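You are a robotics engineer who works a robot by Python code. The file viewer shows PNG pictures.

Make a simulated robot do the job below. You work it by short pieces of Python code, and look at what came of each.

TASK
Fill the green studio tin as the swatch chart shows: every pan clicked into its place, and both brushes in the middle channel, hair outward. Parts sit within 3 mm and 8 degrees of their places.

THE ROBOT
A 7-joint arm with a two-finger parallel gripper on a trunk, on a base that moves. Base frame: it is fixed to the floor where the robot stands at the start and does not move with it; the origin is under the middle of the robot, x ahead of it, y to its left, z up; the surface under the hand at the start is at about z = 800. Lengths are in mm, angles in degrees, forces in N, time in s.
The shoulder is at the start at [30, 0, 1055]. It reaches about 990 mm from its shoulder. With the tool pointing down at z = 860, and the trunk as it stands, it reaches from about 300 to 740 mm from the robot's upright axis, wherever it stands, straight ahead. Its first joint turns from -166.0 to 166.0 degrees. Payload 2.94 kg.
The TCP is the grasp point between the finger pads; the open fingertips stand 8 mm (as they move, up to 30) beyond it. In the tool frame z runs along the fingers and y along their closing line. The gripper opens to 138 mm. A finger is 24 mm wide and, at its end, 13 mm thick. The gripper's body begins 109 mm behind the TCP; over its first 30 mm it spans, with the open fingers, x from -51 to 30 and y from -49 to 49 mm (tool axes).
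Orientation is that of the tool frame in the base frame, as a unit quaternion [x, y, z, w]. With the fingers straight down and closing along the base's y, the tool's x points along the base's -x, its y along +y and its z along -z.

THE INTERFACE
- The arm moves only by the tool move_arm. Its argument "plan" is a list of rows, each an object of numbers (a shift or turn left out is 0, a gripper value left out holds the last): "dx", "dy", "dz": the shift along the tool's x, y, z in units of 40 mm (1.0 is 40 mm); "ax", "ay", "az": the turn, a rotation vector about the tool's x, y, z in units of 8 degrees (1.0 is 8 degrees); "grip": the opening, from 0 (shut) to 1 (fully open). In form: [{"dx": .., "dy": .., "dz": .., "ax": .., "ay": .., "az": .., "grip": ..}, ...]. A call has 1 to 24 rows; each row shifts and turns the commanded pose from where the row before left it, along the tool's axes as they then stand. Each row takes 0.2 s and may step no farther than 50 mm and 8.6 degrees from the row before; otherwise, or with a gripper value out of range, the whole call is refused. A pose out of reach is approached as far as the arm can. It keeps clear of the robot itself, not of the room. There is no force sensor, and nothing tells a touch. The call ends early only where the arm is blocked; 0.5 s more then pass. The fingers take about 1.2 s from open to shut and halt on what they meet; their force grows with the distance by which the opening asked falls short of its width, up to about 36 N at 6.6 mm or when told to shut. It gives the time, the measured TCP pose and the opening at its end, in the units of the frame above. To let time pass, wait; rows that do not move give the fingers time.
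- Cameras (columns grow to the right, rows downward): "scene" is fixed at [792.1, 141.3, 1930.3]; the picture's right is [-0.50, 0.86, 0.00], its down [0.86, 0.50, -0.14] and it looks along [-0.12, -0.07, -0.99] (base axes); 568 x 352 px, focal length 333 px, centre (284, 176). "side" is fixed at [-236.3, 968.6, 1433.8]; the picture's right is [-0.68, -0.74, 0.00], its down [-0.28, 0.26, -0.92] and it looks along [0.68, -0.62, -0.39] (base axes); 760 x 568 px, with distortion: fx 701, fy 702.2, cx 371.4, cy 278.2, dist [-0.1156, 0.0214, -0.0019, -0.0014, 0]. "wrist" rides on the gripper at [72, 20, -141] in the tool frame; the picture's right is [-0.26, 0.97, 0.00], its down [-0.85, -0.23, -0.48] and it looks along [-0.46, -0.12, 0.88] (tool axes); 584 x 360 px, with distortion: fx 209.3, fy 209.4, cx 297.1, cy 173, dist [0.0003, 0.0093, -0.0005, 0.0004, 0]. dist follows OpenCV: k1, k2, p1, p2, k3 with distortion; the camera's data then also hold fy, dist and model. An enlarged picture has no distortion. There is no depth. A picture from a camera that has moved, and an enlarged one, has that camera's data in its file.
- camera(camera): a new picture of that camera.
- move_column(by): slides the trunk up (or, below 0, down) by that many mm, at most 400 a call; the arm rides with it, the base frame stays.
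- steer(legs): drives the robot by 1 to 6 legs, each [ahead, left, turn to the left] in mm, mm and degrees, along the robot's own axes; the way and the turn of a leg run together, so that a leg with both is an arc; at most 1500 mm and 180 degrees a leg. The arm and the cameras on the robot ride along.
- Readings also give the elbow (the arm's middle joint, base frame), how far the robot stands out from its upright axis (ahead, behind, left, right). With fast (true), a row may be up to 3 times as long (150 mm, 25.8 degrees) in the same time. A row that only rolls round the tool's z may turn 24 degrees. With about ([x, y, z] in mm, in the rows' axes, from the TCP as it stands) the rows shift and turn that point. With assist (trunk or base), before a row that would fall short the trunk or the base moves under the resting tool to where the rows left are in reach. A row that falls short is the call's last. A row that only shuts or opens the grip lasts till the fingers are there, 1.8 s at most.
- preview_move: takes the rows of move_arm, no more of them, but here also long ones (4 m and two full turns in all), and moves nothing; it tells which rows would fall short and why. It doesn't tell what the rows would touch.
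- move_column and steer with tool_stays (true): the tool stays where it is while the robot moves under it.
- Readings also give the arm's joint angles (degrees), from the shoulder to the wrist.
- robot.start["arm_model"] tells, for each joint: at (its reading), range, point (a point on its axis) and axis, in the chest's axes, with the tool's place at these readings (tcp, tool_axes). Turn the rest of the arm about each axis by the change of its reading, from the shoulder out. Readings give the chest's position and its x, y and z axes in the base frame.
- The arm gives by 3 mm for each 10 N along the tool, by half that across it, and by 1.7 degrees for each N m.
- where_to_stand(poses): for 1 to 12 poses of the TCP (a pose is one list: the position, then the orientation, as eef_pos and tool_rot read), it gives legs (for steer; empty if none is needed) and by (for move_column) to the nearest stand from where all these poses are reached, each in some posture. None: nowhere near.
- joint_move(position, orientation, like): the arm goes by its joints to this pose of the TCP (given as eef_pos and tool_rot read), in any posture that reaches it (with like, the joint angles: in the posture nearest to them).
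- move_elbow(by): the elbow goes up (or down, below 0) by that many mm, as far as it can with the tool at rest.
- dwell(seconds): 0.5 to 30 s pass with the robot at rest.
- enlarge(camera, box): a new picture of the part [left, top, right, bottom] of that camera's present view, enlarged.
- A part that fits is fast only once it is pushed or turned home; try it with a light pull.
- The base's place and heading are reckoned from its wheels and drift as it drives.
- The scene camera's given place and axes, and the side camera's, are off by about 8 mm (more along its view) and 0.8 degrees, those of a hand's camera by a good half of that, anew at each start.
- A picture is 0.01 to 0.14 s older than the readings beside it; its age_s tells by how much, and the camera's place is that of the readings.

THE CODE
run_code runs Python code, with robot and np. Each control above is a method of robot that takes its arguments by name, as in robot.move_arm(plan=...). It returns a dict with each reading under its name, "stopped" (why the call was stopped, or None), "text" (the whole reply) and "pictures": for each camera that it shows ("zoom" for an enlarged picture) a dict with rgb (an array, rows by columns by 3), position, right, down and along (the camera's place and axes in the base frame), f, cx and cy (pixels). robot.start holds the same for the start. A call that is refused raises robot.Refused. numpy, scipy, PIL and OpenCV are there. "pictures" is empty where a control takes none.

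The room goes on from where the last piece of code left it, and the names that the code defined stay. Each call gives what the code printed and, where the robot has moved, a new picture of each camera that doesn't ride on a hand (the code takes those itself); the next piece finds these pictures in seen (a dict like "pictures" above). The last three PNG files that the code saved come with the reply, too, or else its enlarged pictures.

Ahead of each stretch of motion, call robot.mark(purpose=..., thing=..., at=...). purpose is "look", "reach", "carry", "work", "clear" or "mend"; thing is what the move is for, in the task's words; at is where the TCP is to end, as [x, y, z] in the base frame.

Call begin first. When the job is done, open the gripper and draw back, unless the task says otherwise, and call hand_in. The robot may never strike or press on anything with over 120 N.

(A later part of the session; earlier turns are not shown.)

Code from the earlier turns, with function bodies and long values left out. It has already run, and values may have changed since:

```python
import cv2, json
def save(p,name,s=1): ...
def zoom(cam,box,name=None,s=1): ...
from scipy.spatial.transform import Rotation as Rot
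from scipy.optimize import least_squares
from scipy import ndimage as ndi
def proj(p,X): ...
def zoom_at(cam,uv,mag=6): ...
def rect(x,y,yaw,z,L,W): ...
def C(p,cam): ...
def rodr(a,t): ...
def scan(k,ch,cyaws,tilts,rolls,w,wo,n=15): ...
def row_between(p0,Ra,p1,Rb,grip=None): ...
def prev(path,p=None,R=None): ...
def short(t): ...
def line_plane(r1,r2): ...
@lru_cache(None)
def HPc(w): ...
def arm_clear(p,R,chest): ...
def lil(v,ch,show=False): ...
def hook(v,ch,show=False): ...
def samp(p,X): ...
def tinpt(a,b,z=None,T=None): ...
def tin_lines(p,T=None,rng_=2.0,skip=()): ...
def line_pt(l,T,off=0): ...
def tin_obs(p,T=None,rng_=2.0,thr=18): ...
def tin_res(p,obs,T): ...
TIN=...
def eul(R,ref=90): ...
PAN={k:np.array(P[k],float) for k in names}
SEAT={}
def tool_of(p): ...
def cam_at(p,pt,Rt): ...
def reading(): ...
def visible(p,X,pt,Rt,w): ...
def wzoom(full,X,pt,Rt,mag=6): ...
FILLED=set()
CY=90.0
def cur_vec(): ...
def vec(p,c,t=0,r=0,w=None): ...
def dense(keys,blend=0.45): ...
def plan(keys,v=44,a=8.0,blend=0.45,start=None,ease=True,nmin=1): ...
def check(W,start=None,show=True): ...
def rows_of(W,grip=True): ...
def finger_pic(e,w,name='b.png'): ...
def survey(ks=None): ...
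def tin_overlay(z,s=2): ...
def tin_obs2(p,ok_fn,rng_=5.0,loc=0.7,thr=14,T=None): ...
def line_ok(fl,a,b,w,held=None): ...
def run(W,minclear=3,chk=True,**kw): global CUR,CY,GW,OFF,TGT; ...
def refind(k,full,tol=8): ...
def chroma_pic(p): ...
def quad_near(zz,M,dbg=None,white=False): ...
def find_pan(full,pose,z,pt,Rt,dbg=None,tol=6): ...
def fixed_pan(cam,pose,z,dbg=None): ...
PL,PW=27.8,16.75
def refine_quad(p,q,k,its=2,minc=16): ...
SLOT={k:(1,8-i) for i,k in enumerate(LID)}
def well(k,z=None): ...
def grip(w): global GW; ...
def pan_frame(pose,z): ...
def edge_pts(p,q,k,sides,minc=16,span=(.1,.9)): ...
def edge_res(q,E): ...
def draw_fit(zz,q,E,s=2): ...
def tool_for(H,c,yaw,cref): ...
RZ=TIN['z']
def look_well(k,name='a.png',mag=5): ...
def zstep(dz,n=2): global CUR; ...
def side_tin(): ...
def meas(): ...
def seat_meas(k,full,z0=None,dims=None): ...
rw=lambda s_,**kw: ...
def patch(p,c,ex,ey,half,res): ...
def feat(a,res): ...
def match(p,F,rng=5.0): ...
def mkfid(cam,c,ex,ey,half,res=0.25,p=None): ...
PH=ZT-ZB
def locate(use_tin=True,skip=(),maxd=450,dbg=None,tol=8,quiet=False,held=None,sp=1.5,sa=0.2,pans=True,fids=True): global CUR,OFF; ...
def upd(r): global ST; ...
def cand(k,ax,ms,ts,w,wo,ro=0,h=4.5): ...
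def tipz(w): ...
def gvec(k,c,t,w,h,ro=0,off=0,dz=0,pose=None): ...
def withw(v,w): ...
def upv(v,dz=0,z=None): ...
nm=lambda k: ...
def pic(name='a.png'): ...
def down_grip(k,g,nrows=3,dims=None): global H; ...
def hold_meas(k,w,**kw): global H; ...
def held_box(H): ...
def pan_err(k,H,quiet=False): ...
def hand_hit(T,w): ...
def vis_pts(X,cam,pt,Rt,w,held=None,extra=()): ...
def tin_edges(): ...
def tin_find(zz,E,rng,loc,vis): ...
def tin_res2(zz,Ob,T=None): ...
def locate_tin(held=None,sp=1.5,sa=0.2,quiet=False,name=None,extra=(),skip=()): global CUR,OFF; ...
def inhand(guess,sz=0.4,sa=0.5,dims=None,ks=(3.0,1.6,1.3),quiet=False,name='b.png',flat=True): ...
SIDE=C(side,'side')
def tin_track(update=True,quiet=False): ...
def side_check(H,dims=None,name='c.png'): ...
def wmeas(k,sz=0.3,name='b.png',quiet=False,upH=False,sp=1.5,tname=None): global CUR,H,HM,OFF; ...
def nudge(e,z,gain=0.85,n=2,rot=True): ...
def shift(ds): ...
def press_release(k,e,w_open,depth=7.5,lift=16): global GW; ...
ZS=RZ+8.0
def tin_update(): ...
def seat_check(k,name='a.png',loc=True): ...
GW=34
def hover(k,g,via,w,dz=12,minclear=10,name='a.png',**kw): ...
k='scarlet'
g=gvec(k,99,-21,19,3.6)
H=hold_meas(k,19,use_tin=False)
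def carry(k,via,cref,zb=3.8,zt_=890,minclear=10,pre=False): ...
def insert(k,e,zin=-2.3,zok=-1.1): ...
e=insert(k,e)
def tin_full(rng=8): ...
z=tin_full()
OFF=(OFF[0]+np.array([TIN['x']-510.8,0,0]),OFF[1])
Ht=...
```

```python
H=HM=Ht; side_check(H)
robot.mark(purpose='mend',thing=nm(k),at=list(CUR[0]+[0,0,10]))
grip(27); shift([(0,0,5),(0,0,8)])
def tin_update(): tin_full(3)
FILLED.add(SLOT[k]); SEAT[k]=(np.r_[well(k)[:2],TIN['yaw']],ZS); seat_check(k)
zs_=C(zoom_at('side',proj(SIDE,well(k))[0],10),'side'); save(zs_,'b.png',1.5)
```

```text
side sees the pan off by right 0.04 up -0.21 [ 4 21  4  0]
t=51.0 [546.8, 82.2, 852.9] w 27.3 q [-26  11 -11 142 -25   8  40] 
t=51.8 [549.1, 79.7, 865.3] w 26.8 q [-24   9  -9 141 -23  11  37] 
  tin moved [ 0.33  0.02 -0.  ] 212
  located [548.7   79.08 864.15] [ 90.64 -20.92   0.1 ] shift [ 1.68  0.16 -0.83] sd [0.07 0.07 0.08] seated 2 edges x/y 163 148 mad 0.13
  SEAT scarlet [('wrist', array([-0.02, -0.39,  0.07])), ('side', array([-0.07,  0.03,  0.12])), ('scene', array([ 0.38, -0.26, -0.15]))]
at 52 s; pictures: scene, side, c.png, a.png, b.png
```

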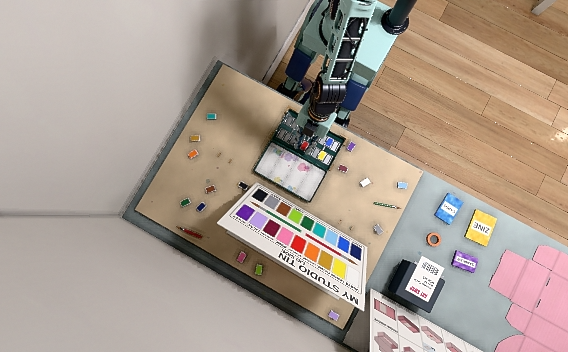

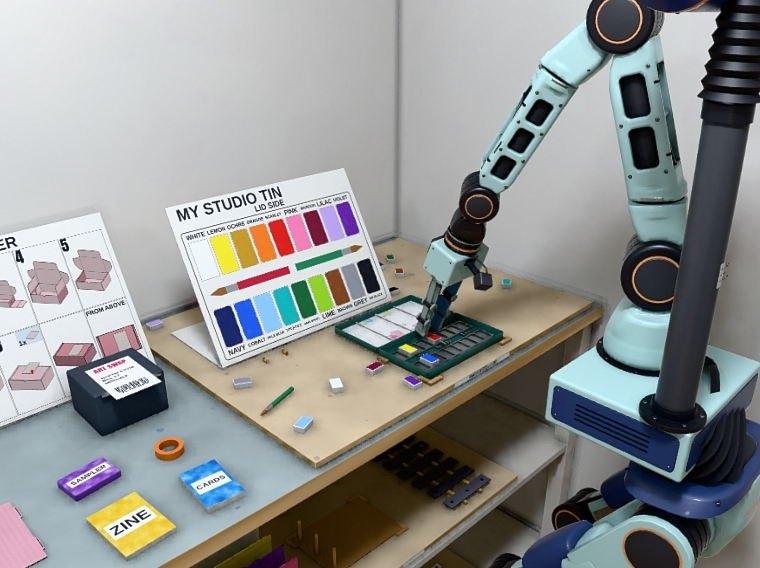

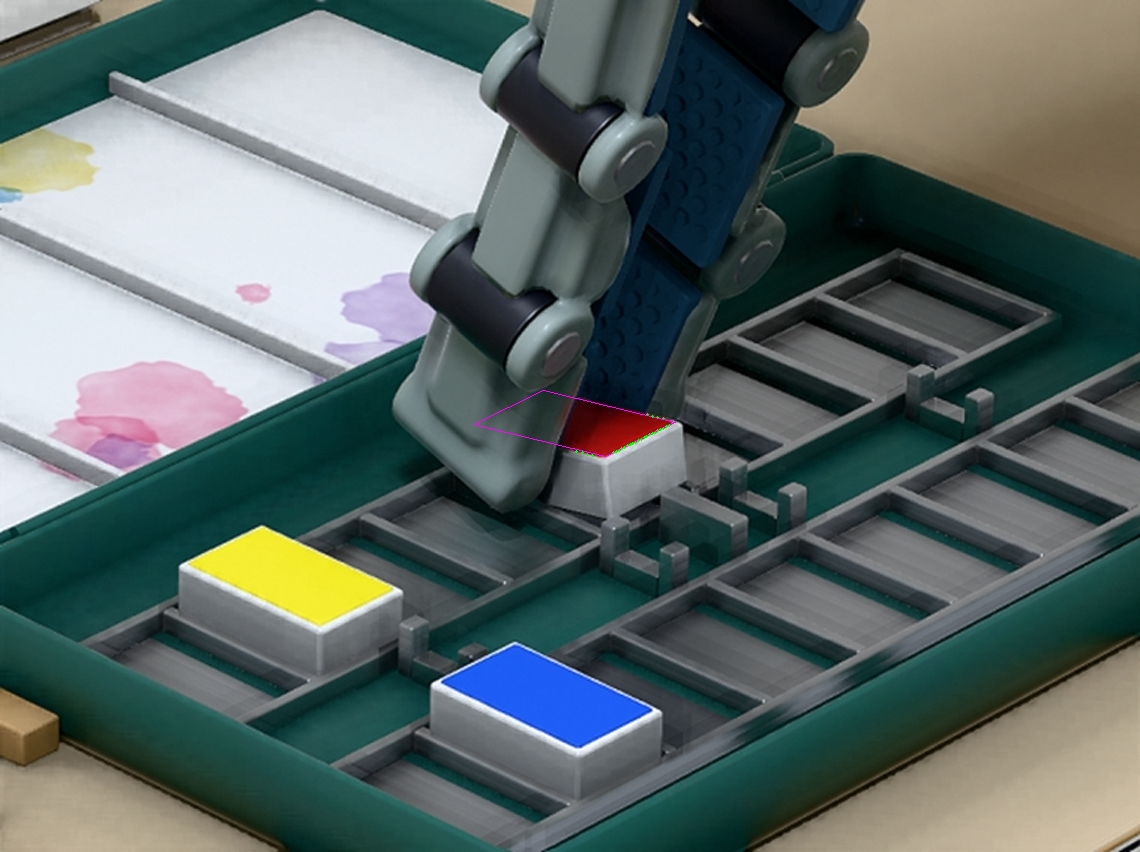

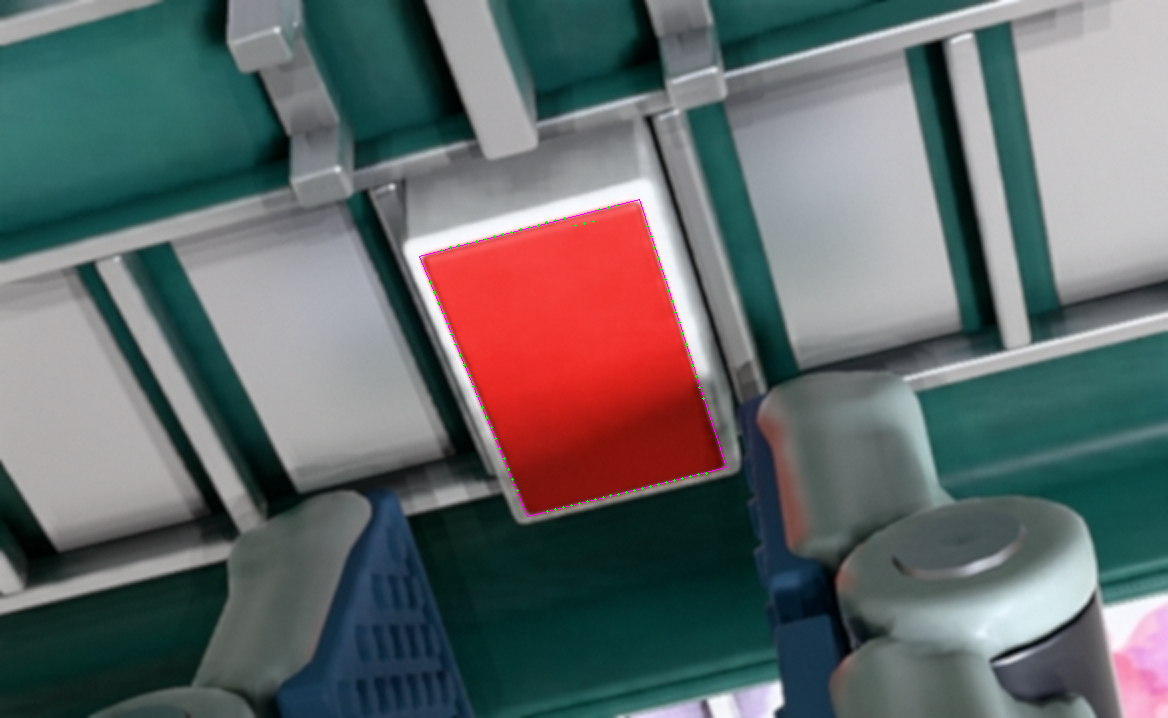

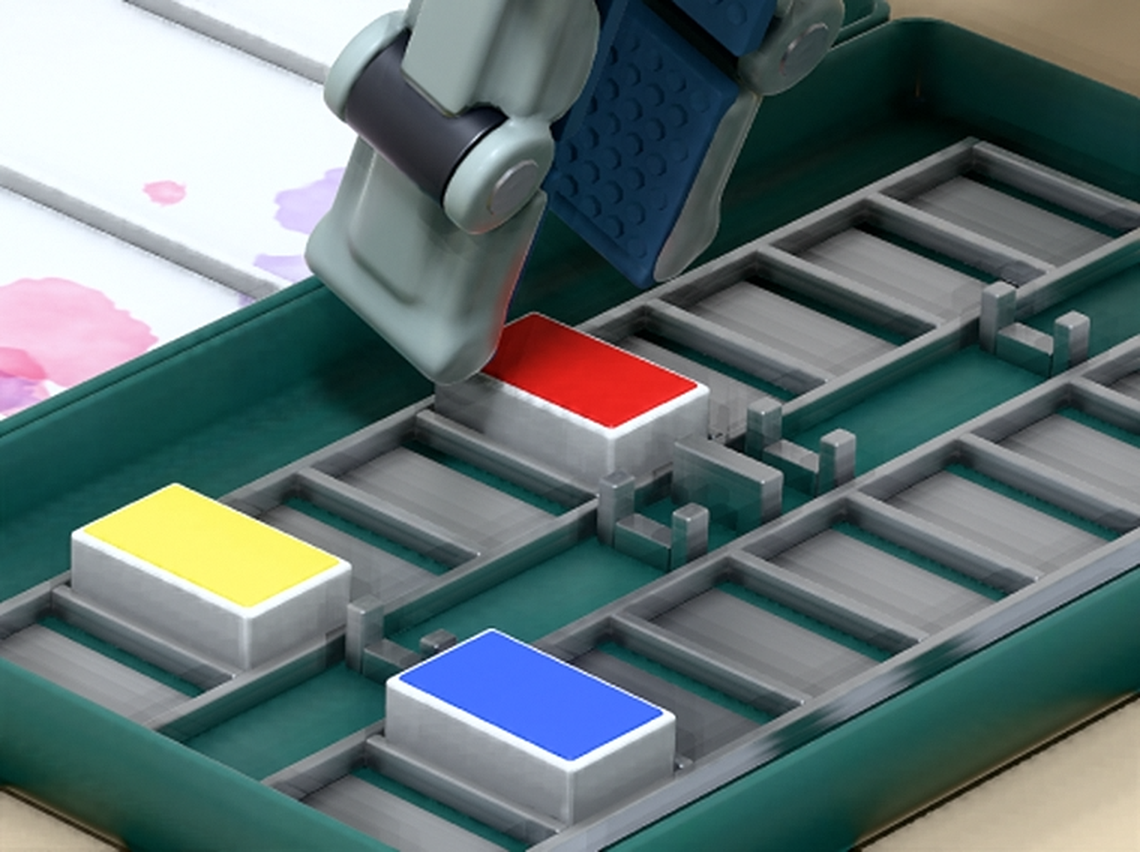

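```python
def click(k,depth=12.0):
    """shut the fingers and press the pan home; leaves the commanded pose in CUR, still pressing"""
    global GW,CUR
    t=eul(CUR[1],CY)[1]; tipx=0 if abs(t)<2 else -np.sign(t)*10.5
    lowe=CUR[0]+CUR[1]@[tipx,0,tipz(0)+.5]; d=well(k,ZS)-lowe
    robot.mark(purpose='work',thing=nm(k)+' (click it in)',at=list(CUR[0]+d))
    assert d[2]<-2.0,d
    mid=min(0,d[2]+4.5)
    shift([(d[0]*.4,d[1]*.4,0,0),(d[0]*.4,d[1]*.4,mid*.5),(d[0]*.2,d[1]*.2,mid*.5),(0,0,d[2]-mid-2),(0,0,-(depth-2)),(0,0,0)]); GW=0
    CUR=(CUR[0]+d-[0,0,depth],CUR[1])
    print('  pressed; reading above contact by %.1f'%((OFF[0]+OFF[1]@reading()[1])[2]-(CUR[0][2]+depth)))
def off_tin(z=895):
    v=upv(cur_vec(),z=z); return v
def hover(k,g,via,w,dz=12,minclear=10,name='a.png',ro=False,**kw):
    robot.mark(purpose='reach',thing=nm(k),at=list(g[:3]))
    via=[v.copy() for v in via]; via[min(1,len(via)-1)][6]=w
    W=plan(via+[upv(g,dz)])
    if GW==0: W=np.vstack([upv(cur_vec(),9),upv(cur_vec(),20),plan(via+[upv(g,dz)],start=upv(cur_vec(),20))])
    run(W,minclear=minclear); full=locate(use_tin=False,**kw); new=refind(k,full)
    if name: save(full,name,1.6)
    assert new is not None
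    PAN[k]=new; return full
click(k)
k='dgreen'; g=gvec(k,62,-13.5,19,4.0)
hover(k,g,[off_tin(),vec([700,-30,905],80,-17),upv(g,45)-np.r_[25,-12,0,0,0,0,0]],33);
seat_check('scarlet',None,False)
```

```text
t=53.0 [545.6, 83.7, 858.3] w 0.0 q [-29  10 -13 142 -27   8  42] 
  pressed; reading above contact by -1.0
check rows 14 {'chart': 29.4, 'cbase': 58.8} low 819.3 ik 0.0 d 296..697 q [ 9. 67. -8. 35.  4. 65. 16.]
t=56.3 [904.8, -159.6, 858.5] w 32.3 q [ 8 67 -8 36  4 65 16] 
  reading-target [ 0.14  4.19 -2.08  0.2   0.24  0.02]
  located [ 906.99 -162.27  857.54] [ 62.13 -13.24   0.24] shift [ 1.55  1.19 -1.35] sd [0.14 0.14 0.21] ['brown', 'dgreen', 'navy', 'orange'] fid 3 tin [] rms 0.26
dgreen seen [ 908.43 -165.06  -32.14   27.93   16.83] diff [ 0.01 -0.01  0.04]
  SEAT scarlet [('side', array([-0.07,  0.29,  0.08])), ('scene', array([0.24, 0.09, 0.31]))]
at 56 s; pictures: scene, side, a.png
```

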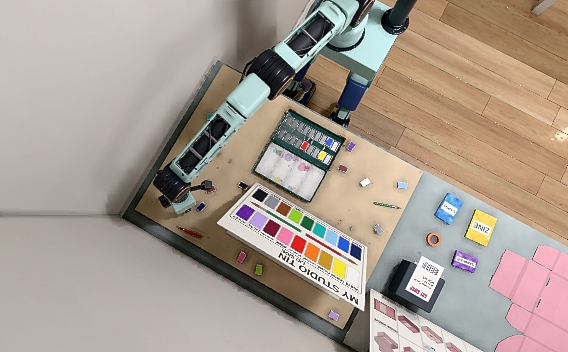

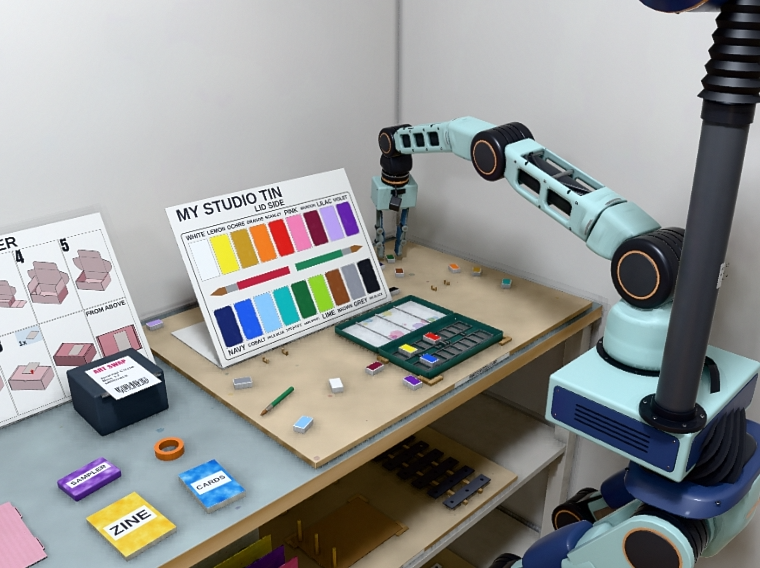

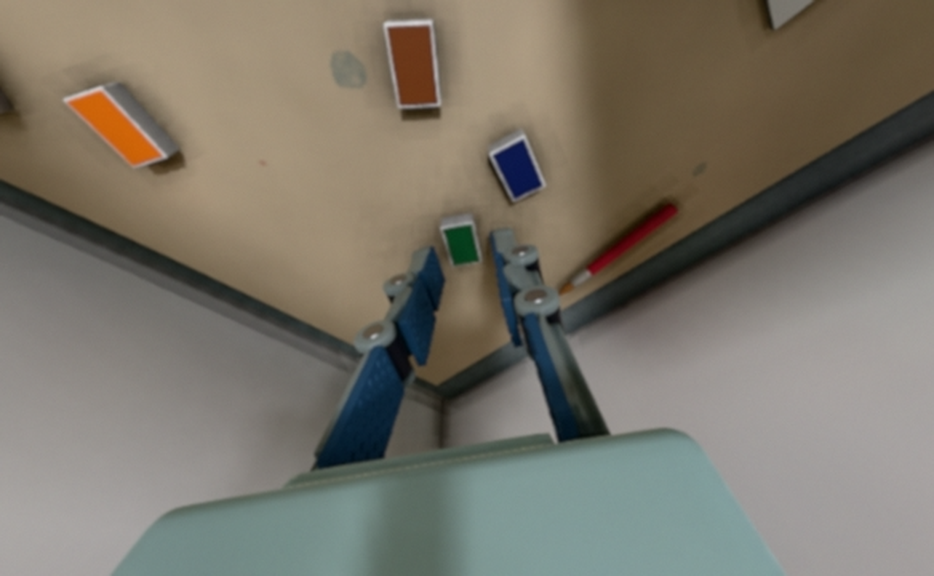

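```python
def inhand(guess,sz=0.4,sa=0.5,dims=None,ks=(3.0,1.6,1.3),quiet=False,name='b.png',flat=True):
    global INL
    full=cam_at(reading()[0],*CUR); c0,Rp0=guess; loc=rect(0,0,0,0,*(dims or (PL,PW))); ia=int(np.argmax(np.abs(Rp0[1,:2])))
    def ps(x): return c0+x[:3],Rp0@Rot.from_rotvec(np.radians(x[3:])).as_matrix()
    def Mw(x): c,Rp=ps(x); return (loc@Rp.T+c)@CUR[1].T+CUR[0]
    x=np.zeros(6); zz=wzoom(full,Mw(x).mean(0),*CUR); sc=zz['f']/((Mw(x).mean(0)-zz['position'])@zz['along'])
    sides=[i for i in range(4) if (Rp0@((loc[i]+loc[(i+1)%4])/np.linalg.norm(loc[i]+loc[(i+1)%4])))[1]<0.8]
    def pri(x):
        c,Rp=ps(x); n=Rp[:,ia]
        return np.r_[(Rp0.T@x[:3])/[5,5,sz],x[3:]/[sa,sa,15],([(c[1]-0.1)/0.12,np.degrees(n[0])/0.12,np.degrees(n[2])/0.4] if flat else [])]
    x=least_squares(pri,x).x
    for kk in ks:
        E=edge_pts(zz,proj(zz,Mw(x)),kk*sc,sides)
        def f(x):
            r=edge_res(proj(zz,Mw(x)),E)/(0.15*sc); r=np.sign(r)*np.sqrt(np.log1p(r*r))/2; return np.r_[r,pri(x)]
        x=least_squares(f,x).x
    r=edge_res(proj(zz,Mw(x)),E)/sc; ok=np.abs(r)<0.3; INL=[int(sum(o for (i,_),o in zip(E,ok) if i==s)) for s in sides]
    if not quiet or min(INL)<8: print('  in hand',ps(x)[0],'change',x,'inliers',INL)
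    if name: save(draw_fit(zz,proj(zz,Mw(x)),E),name)
    return ps(x)
def nudge(e,z,gain=0.9,rot=True):
    c0=cur_vec(); tg=c0.copy()
    if rot and abs(e[3])>0.3:
        tg[3]-=e[3]; c=CUR[1]@HM[0]; tg[:3]+=c-rodr([0,0,1],np.radians(-e[3]))@c
    tg[:2]-=gain*e[:2]; tg[2]+=z-e[2]; W=[tg.copy() for _ in range(3)]
    if z<0: W[0][2]=c0[2]+min(0,0.6-e[2]); W[1][2]=(W[0][2]+tg[2])/2
    else: W[0][2]=c0[2]+0.2*(tg[2]-c0[2]); W[1][2]=c0[2]+0.75*(tg[2]-c0[2])
    run(np.array(W),chk=False)
def good(): assert sorted(INL)[0]>=6 and np.linalg.norm(HM[0]-H[0])<0.8,'the pan has shifted in the hand or is not seen'
def insert(k,e,zin=-2.3,zok=-1.1):
    good()
    for i in range(3):
        if e[2]<2.6 and np.abs(e[:2]).max()<0.9 and abs(e[3])<0.6: break
        assert i==0 or np.abs(e[:2]).max()<2.6
        nudge(e,1.5); e=wmeas(k,quiet=True); good()
    assert np.abs(e[:2]).max()<1.1
    nudge(e,zin,gain=1.0,rot=False); e=wmeas(k,quiet=True); good()
    for i in range(2):
        if e[2]<zok: break
        d=-1.5*e[:2]; d*=min(1,1.3/np.abs(d).max())
        shift([(d[0]*.6,d[1]*.6,0.6),(d[0]*.4,d[1]*.4,-0.9)]); e=wmeas(k,quiet=True,sp=2); good()
    return e
def carry(k,via,cref,zb=12,zt_=895,minclear=10,pre=False):
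    robot.mark(purpose='carry',thing=nm(k),at=list(tool_for(H,well(k,ZS),TIN['yaw'],cref)[:3]))
    tg=tool_for(H,well(k,RZ+PH+zb),TIN['yaw'],cref); W=plan(list(via)+[upv(tg,z=max(zt_,tg[2]+22)),tg])
    if pre:
        t=robot.preview_move(plan=rows_of(W)[:24])['text']; print(t); assert 'every row' in t
    run(W,minclear=minclear); return wmeas(k,upH=True,sp=2.5)
def release(k,w,lift=11):
    robot.mark(purpose='clear',thing=nm(k),at=list(CUR[0]+[0,0,lift]))
    grip(w); shift([(0,0,lift*.45),(0,0,lift*.55)])
    FILLED.add(SLOT[k]); SEAT[k]=(np.r_[well(k)[:2],TIN['yaw']],ZS); o=seat_check(k)
    assert o and all(np.abs(x[:2]).max()<0.95 and abs(x[2])<2 for n,x in o if n!='scene'),'not seated'
g=gvec(k,62,-13.5,19,4.0); down_grip(k,g); H=hold_meas(k,19,use_tin=False)
e=carry(k,[upv(cur_vec(),25),vec([830,-140,895],66,-13.5),vec([660,-10,903],82,-13.5)],90,pre=True)
```

```text
t=57.1 [905.0, -162.6, 849.0] w 32.3 q [ 9 67 -8 37  4 63 16] 
  reading-target [ 1.31 -2.89  0.9   0.   -0.26 -0.08]
t=57.9 [905.0, -162.6, 848.9] w 19.2 q [ 9 67 -8 37  4 63 16] 
  located [ 906.58 -165.67  847.56] [ 62.16 -13.25   0.17] shift [ 1.16 -2.17  0.68] sd [0.11 0.12 0.23] ['brown', 'navy', 'orange'] fid 3 tin [] rms 0.25
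  in hand [ 4.69  0.04 24.71] change [ 0.2   0.04 -0.26 -0.12 -0.06  0.03] inliers [10, 21, 19]
  pan top z 822.43, lowest tip 4.5 above the pan bottom
every row is in reach
check rows 14 {'chart': 53.6} low 828.6 ik 0.0 d 281..693 q [-17.   4.   1. 145. -12.  19.  28.]
t=61.2 [489.2, 83.3, 866.5] w 19.2 q [-18   4   0 145 -13  19  30] 
  reading-target [-1.07 -0.14  0.73 -0.11  0.07  0.07]
  in hand [ 4.64  0.06 24.7 ] change [-0.05  0.02 -0.01 -0.    0.31 -0.01] inliers [4, 18, 19]
  located [488.06  82.76 864.64] [ 90.63 -13.39   0.03] shift [-3.81  1.67 -2.16] sd [0.1  0.12 0.12] seated 1 edges x/y 99 98 mad 0.20
  side sees the pan off by right -0.42 up -0.16 [ 2 21 12  0]
  >> dgreen bottom rel. well [-3.42  1.66  9.54 -0.02  0.11 -0.01]
at 61 s; pictures: scene, side, b.png, c.png
```

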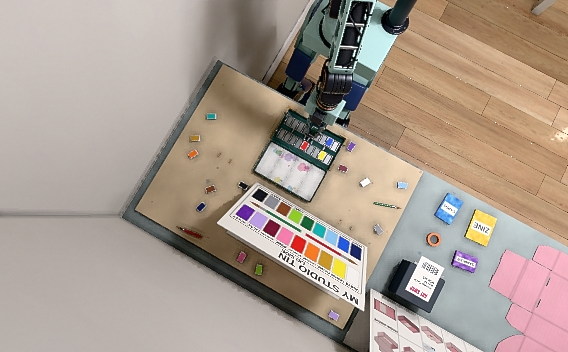

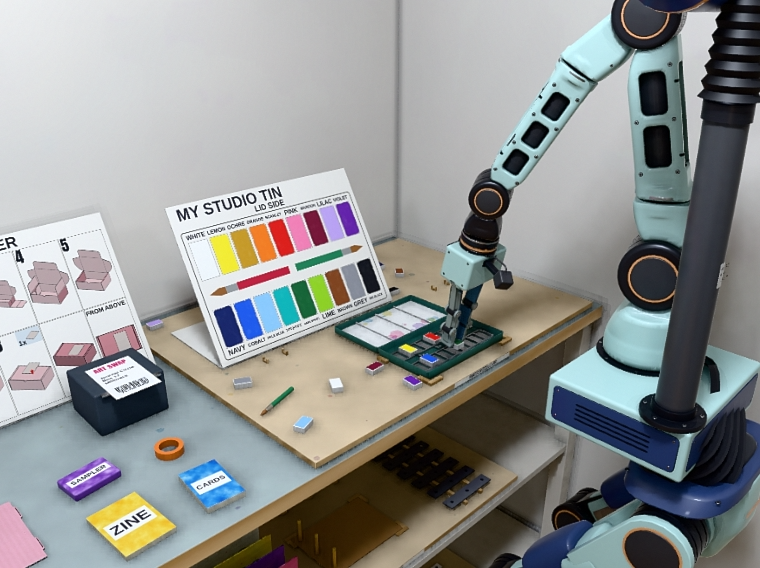

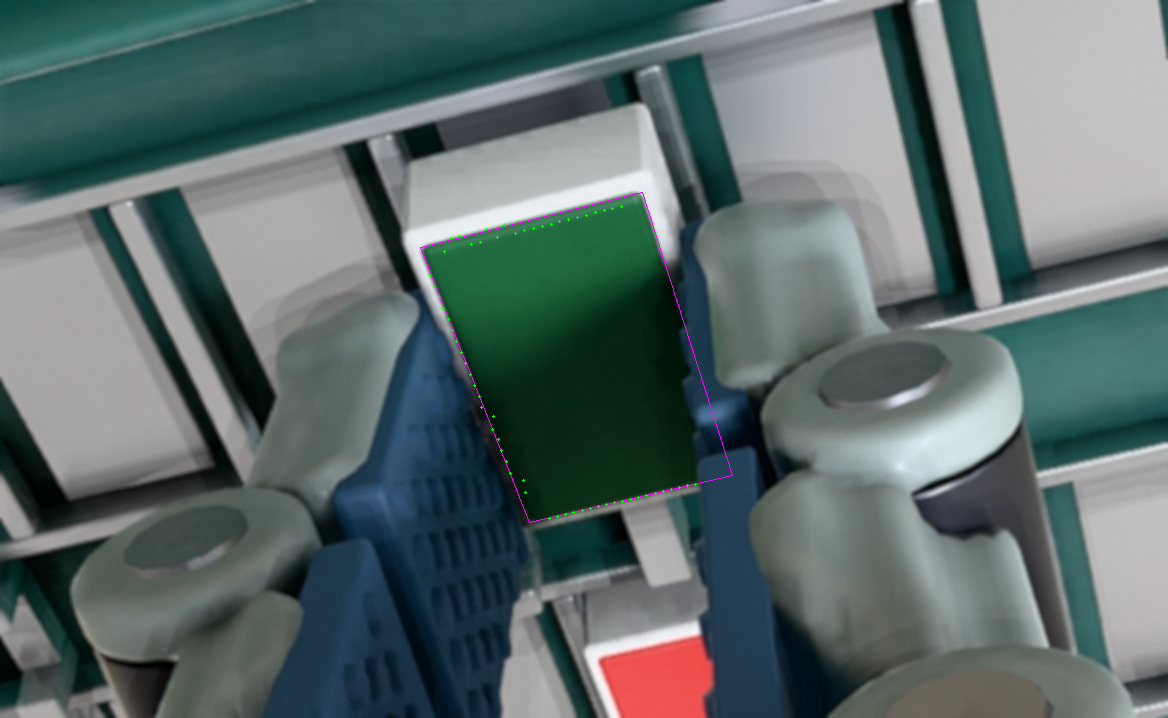

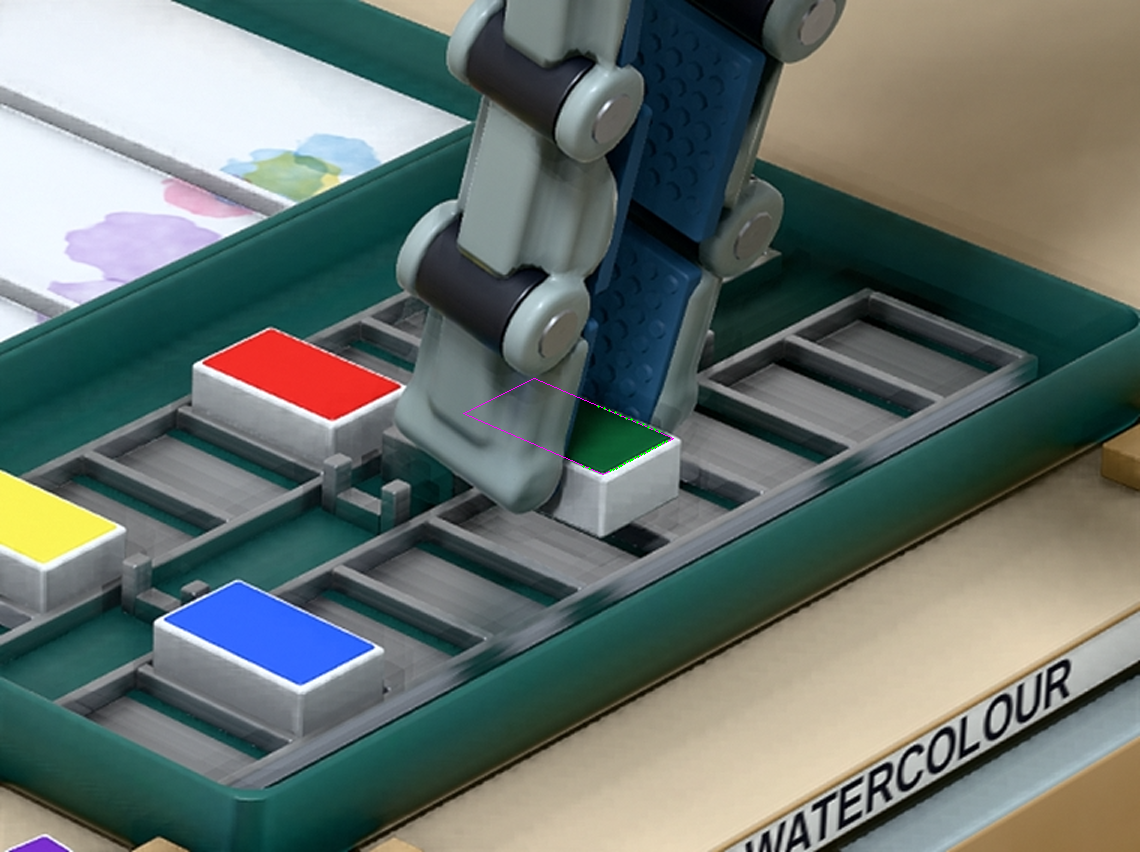

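```python
POL=1
def edge_pts(p,q,k,sides,minc=16,span=(.1,.9)):
    img=p['rgb'].astype(np.float32).min(2); img=cv2.GaussianBlur(img,(0,0),max(0.4,k/25)); c=q.mean(0); out=[]
    for i in sides:
        a,b=q[i],q[(i+1)%4]; t=(b-a)/np.linalg.norm(b-a); n=np.array([-t[1],t[0]])
        if n@(a-c)<0: n=-n
        kk=min(k,0.8*abs(n@(a-c))); s_=np.linspace(-kk,kk,61); base=a+np.outer(np.linspace(*span,21),b-a)
        Q=(base[:,None]+s_[None,:,None]*n).astype(np.float32); v=cv2.remap(img,Q[...,0],Q[...,1],cv2.INTER_CUBIC)
        sg=max(1.0,0.9/(s_[1]-s_[0])); g=POL*ndi.gaussian_filter1d(v,sg,axis=1,order=1,mode='nearest')*sg
        for j in range(21):
            m=int(np.argmax(g[j]))
            if m<3 or m>57 or g[j,m]<2.0: continue
            out.append((i,base[j]+n*(s_[m]+(s_[1]-s_[0])*0.5*(g[j,m-1]-g[j,m+1])/(g[j,m-1]-2*g[j,m]+g[j,m+1]))))
    return out
e=wmeas(k,upH=True); e=insert(k,e)
```

```text
in hand [ 4.79  0.08 24.59] change [ 0.14  0.03 -0.11 -0.02 -0.19  0.01] inliers [21, 20, 19]
  located [488.09  82.86 864.61] [ 90.59 -13.4    0.12] shift [ 0.04  0.1  -0.03] sd [0.09 0.12 0.11] seated 2 edges x/y 100 101 mad 0.20
  side sees the pan off by right -0.57 up -0.14 [ 2 21 11  0]
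  >> dgreen bottom rel. well [-3.43  1.73  9.52 -0.08 -0.09  0.1 ]
t=62.1 [492.7, 82.6, 859.0] w 19.2 q [-17   6   0 145 -14  18  30] 
  reading-target [ 0.63 -1.08 -0.05  0.04  0.05  0.05]
  side sees the pan off by right -0.45 up -0.14 [ 3 21 12  0]
  >> dgreen bottom rel. well [ 0.06  0.07  2.31 -0.06 -0.15  0.09]
t=63.1 [492.8, 82.3, 854.2] w 19.2 q [-18   6   0 145 -15  17  31] 
  reading-target [ 0.29  1.96 -0.   -0.12 -0.07 -0.16]
  tin moved [-0.27  0.01  0.01] 301
  side sees the pan off by right -0.45 up -0.00 [ 2 21 12  0]
  >> dgreen bottom rel. well [-0.01 -0.02 -2.87 -0.07 -0.17 -0.05]
at 63 s; pictures: scene, side, b.png, c.png
```

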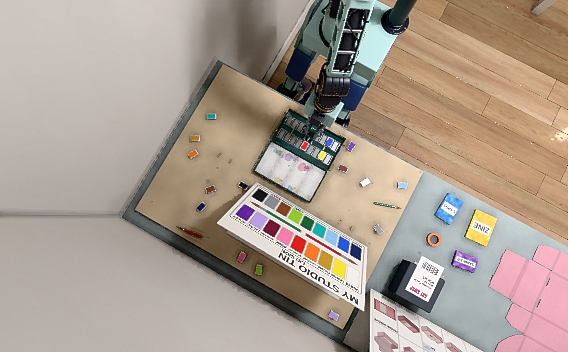

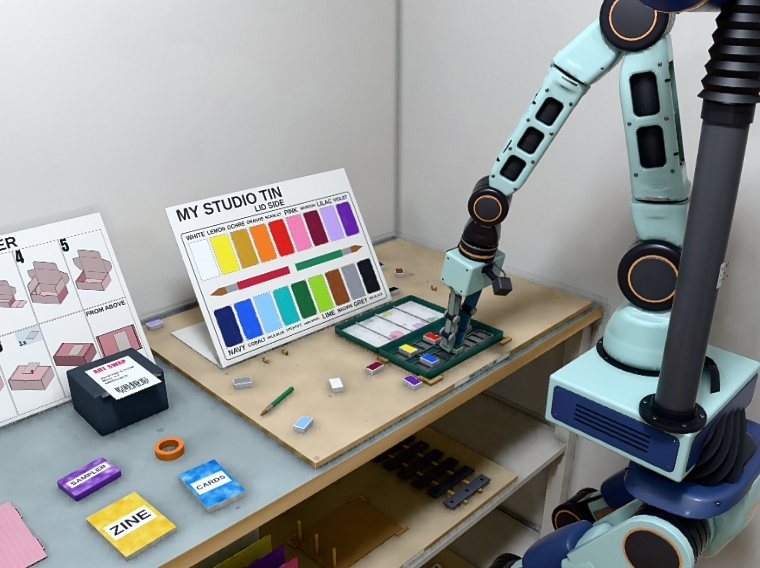

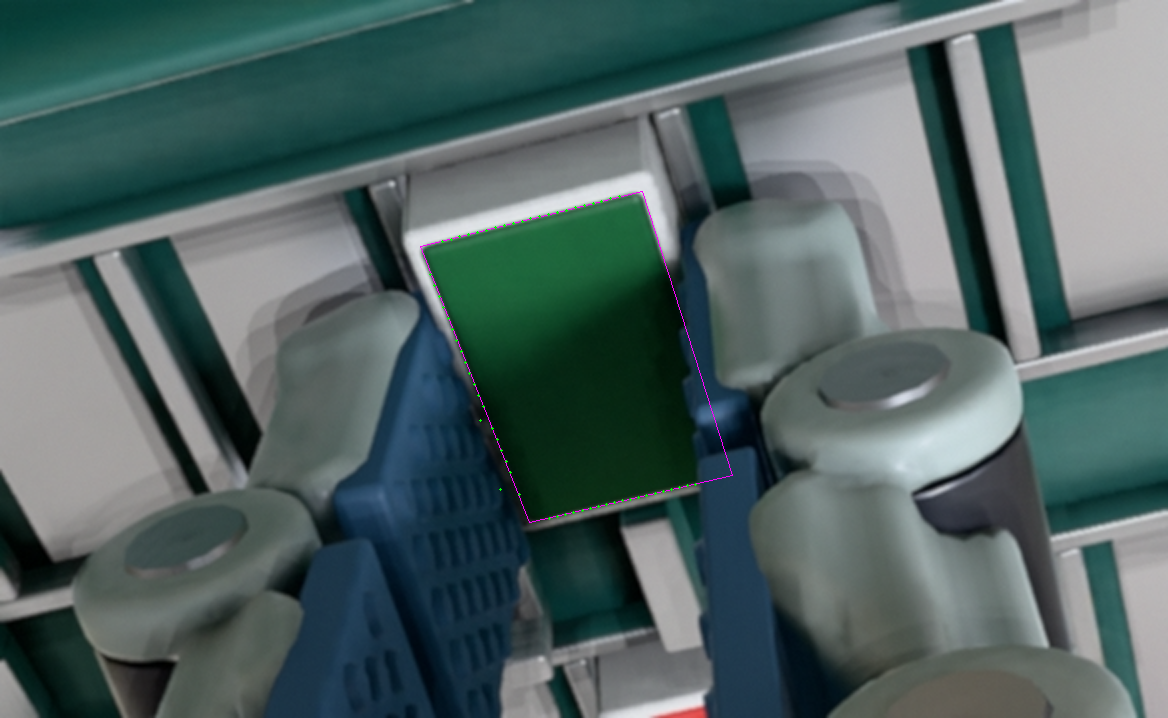

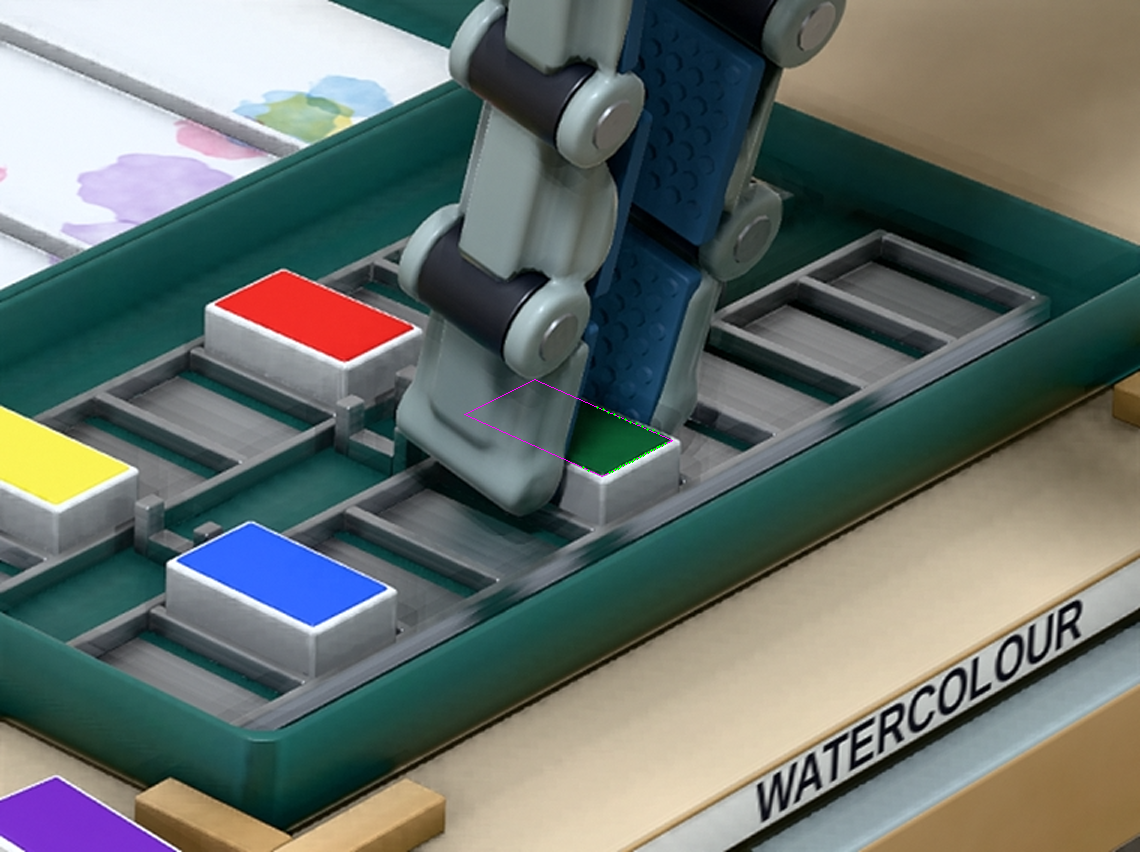

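```python
release(k,27); click(k)
k='grey'; g=gvec(k,PAN[k][2]+90,0,19,5.2)
hover(k,g,[off_tin(),vec([580,260,905],120,-5),upv(g,50)-np.r_[8,15,0,0,0,0,0]],32)
g=gvec(k,PAN[k][2]+90,0,19,5.2); down_grip(k,g); H=hold_meas(k,19,use_tin=False)
```

```text
t=63.8 [491.5, 83.8, 853.0] w 26.6 q [-18   6   0 145 -15  17  31] 
t=64.5 [491.8, 83.4, 864.3] w 26.6 q [-17   4   0 145 -13  19  29] 
  located [490.35  81.93 862.32] [ 90.55 -13.47   0.06] shift [0.36 1.14 1.23] sd [0.09 0.12 0.1 ] seated 2 edges x/y 94 96 mad 0.20
  SEAT dgreen [('wrist', array([-0.22, -0.06,  0.17])), ('side', array([0.03, 0.26, 0.19])), ('scene', array([ 0.18,  0.14, -0.11]))]
t=65.7 [498.3, 82.2, 857.7] w 0.3 q [-17   7   0 144 -14  17  29] 
  pressed; reading above contact by 1.2
check rows 14 {'chart': 37.0, 'cbase': 37.2} low 819.5 ik 0.0 d 285..663 q [-33.  58.  18.  54. -16.  70. -17.]
t=69.0 [663.8, 428.9, 858.1] w 31.5 q [-33  57  18  56 -16  70 -17] 
  reading-target [-3.91 -3.58 -0.76 -0.06  0.24  0.01]
  located [664.15 430.22 856.59] [155.54   0.2    0.07] shift [-0.74  1.03 -1.51] sd [0.37 0.2  0.42] [] fid 4 tin [] rms 0.25
grey seen [664.6  428.84  65.46  27.93  16.91] diff [-0.29 -0.35 -0.04]
t=69.8 [665.8, 428.7, 849.2] w 31.5 q [-33  58  18  56 -16  69 -17] 
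  reading-target [ 1.5   1.78  2.63  0.   -0.18  0.01]
t=70.6 [665.9, 428.8, 848.9] w 19.4 q [-33  58  18  56 -16  69 -17] 
  located [667.19 429.72 847.41] [155.52   0.12   0.1 ] shift [2.48 0.76 1.6 ] sd [0.3  0.19 0.38] [] fid 4 tin [] rms 0.11
  in hand [ 1.37  0.01 24.88] change [-0.45  0.01 -0.31 -0.1  -0.16 -0.01] inliers [21, 19, 17]
  pan top z 822.53, lowest tip 6.2 above the pan bottom
at 71 s; pictures: scene, side, a.png, b.png
```

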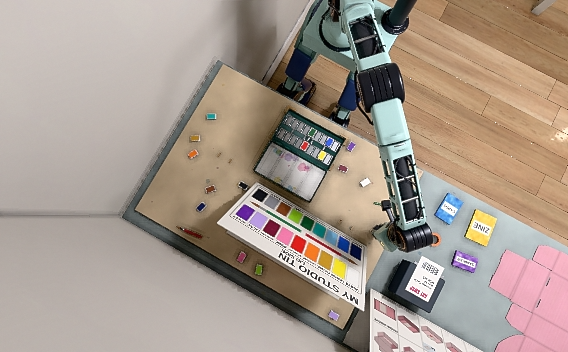

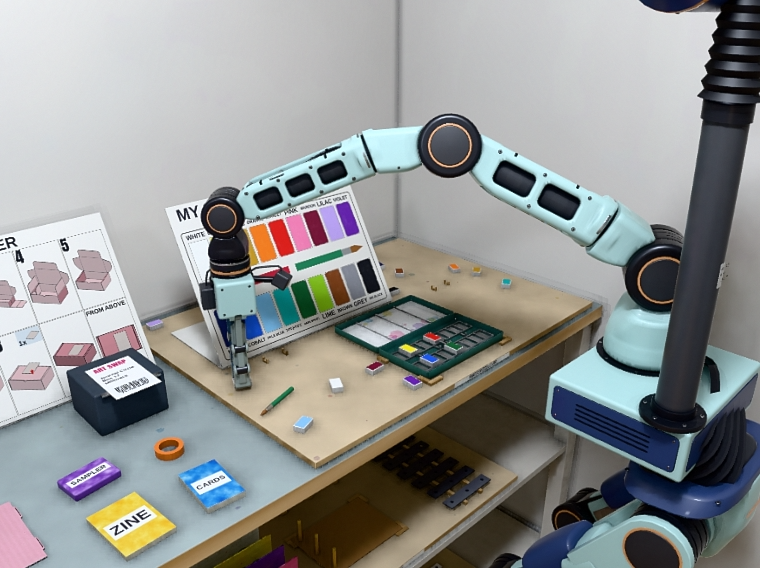

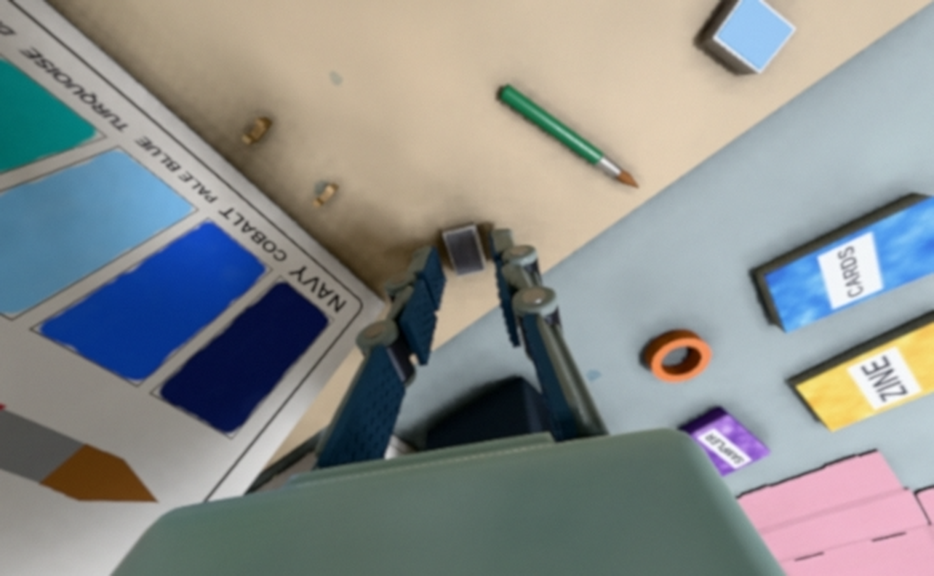

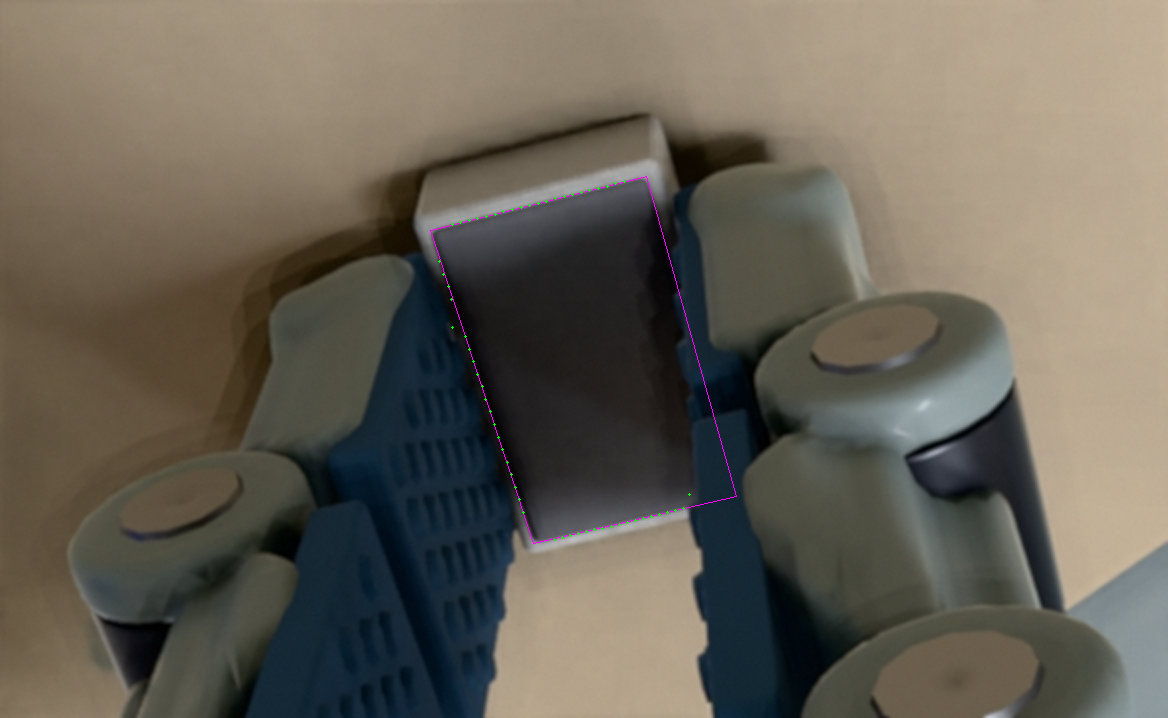

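```python
e=carry(k,[upv(cur_vec(),30),vec([580,250,900],122,0)],90)
e=insert(k,e)
```

```text
check rows 13 {'chart': 50.9, 'cbase': 51.0} low 830.3 ik 0.0 d 336..656 q [ -2.   9.  -0. 135.   0.  37.   1.]
t=73.7 [494.4, 13.8, 869.3] w 19.4 q [ -1   9   2 134  -1  37   2] 
  reading-target [ 2.22  1.    1.4   0.02 -0.05  0.14]
  in hand [ 1.46  0.   24.75] change [ 0.08 -0.   -0.13 -0.04  0.02  0.  ] inliers [21, 21, 17]
  located [493.01  12.63 868.73] [90.58  0.41  0.27] shift [-1.96 -2.09  2.18] sd [0.12 0.13 0.25] seated 4 edges x/y 125 84 mad 0.18
  >> grey bottom rel. well [-2.17 -2.33 14.32 -0.09  0.15  0.3 ]
t=74.7 [496.6, 15.6, 856.2] w 19.4 q [ -1  12   2 135  -1  34   3] 
  reading-target [ 0.43  2.1  -0.04  0.   -0.15 -0.09]
  >> grey bottom rel. well [ 0.39  0.54  1.15 -0.04  0.17  0.3 ]
t=75.6 [496.7, 16.4, 852.7] w 19.4 q [ -1  12   2 135  -1  34   3] 
  reading-target [-0.2  -0.75  0.31  0.09  0.04  0.03]
  >> grey bottom rel. well [-0.16  0.15 -2.42 -0.06  0.1   0.32]
at 76 s; pictures: scene, side, b.png
```

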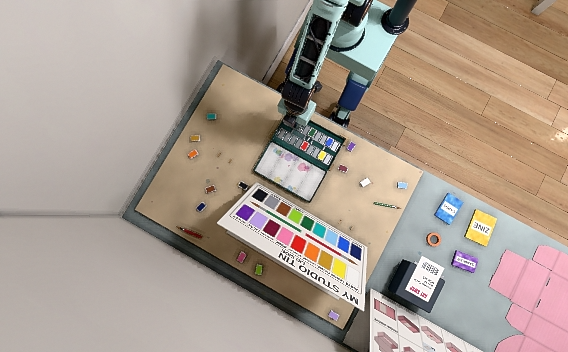

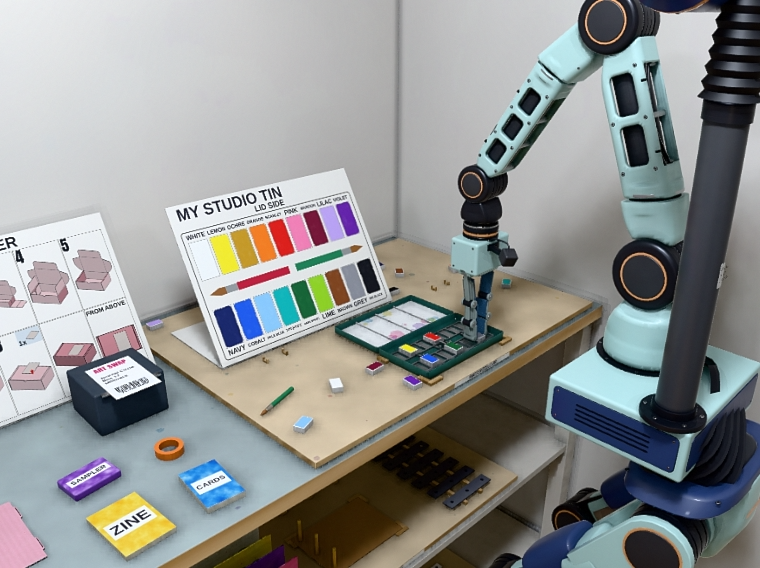

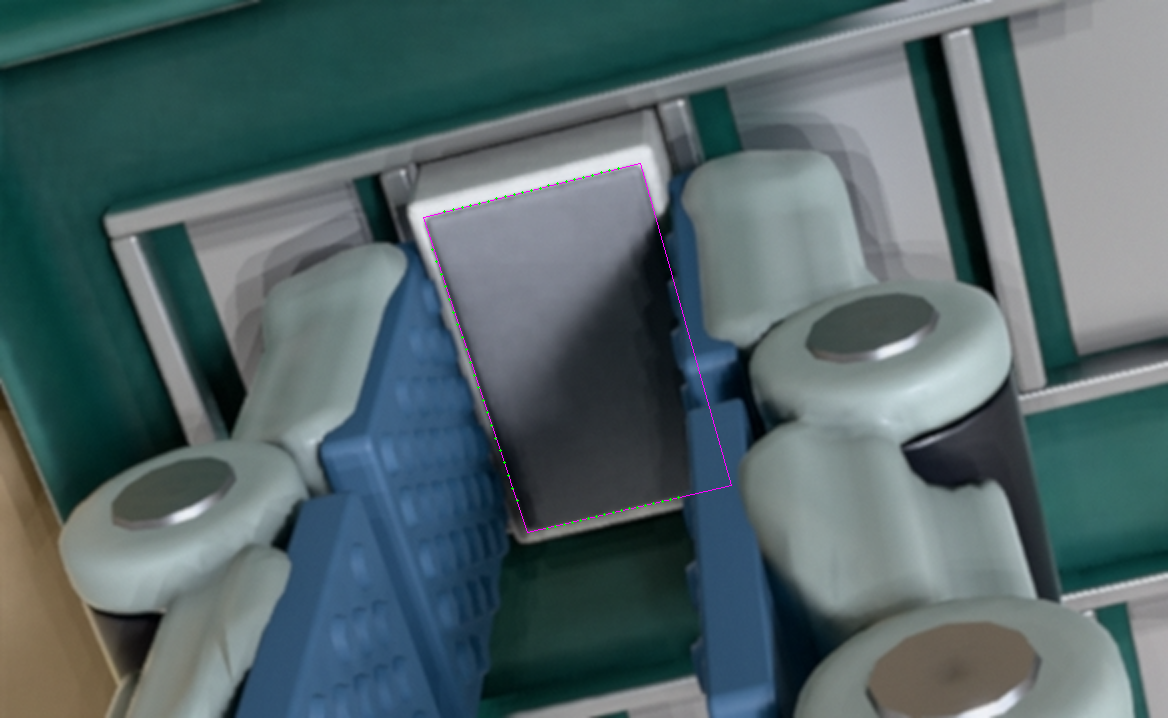

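```python
release(k,27); click(k)
k='orange'; g=gvec(k,PAN[k][2]+180,20,30,4.2)
hover(k,g,[off_tin(),vec([620,-110,905],122,10),upv(g,45)-np.r_[12,-12,0,0,0,0,0]],43)
g=gvec(k,PAN[k][2]+180,20,30,4.2); down_grip(k,g); H=hold_meas(k,30,use_tin=False)
```

```text
t=76.6 [496.4, 17.1, 851.3] w 26.7 q [ -1  12   2 135  -1  33   3] 
t=77.4 [496.4, 16.9, 863.9] w 26.7 q [ -1  10   2 134  -1  35   3] 
  located [495.47  15.45 862.43] [90.63  0.32  0.22] shift [0.33 1.05 0.43] sd [0.11 0.11 0.22] seated 4 edges x/y 124 91 mad 0.18
  SEAT grey [('wrist', array([-0.14,  0.13,  0.02])), ('side', array([-0.22,  0.49,  0.13])), ('scene', array([0.54, 0.61, 0.01]))]
t=79.2 [495.6, 14.8, 855.2] w 0.1 q [ -1  12   2 135  -1  34   3] 
  pressed; reading above contact by -0.3
check rows 13 {} low 819.8 ik 0.0 d 335..654 q [ 14.  56.   2.  58. -22.  72. -68.]
t=82.3 [760.9, -225.9, 857.3] w 42.9 q [ 14  56   2  58 -22  72 -68] 
  reading-target [-0.29 -0.79 -2.55  0.16  0.09 -0.54]
  located [ 761.9  -228.97  856.35] [153.31  20.3   -0.67] shift [ 2.45 -2.43 -3.64] sd [0.17 0.16 0.2 ] ['ochre', 'orange', 'turq'] fid 1 tin [] rms 0.28
orange seen [ 757.58 -230.07  -26.97   27.85   16.79] diff [-0.08 -0.02  0.03]
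t=83.0 [756.8, -223.3, 851.3] w 42.2 q [ 14  55   2  62 -22  69 -67] 
  reading-target [-1.59 -1.69  0.49  0.07 -0.07  0.36]
t=83.7 [757.8, -223.8, 849.9] w 30.1 q [ 14  55   2  62 -22  69 -67] 
  located [ 759.25 -227.15  847.77] [153.    19.85   0.12] shift [ 1.04 -1.91  0.54] sd [0.19 0.25 0.58] ['ochre', 'turq'] fid 1 tin [] rms 0.39
  in hand [-5.32  0.09 25.25] change [ 0.19  0.09  0.07 -0.02 -0.04 -0.03] inliers [21, 21, 16]
  pan top z 822.22, lowest tip 4.0 above the pan bottom
at 84 s; pictures: scene, side, a.png, b.png
```

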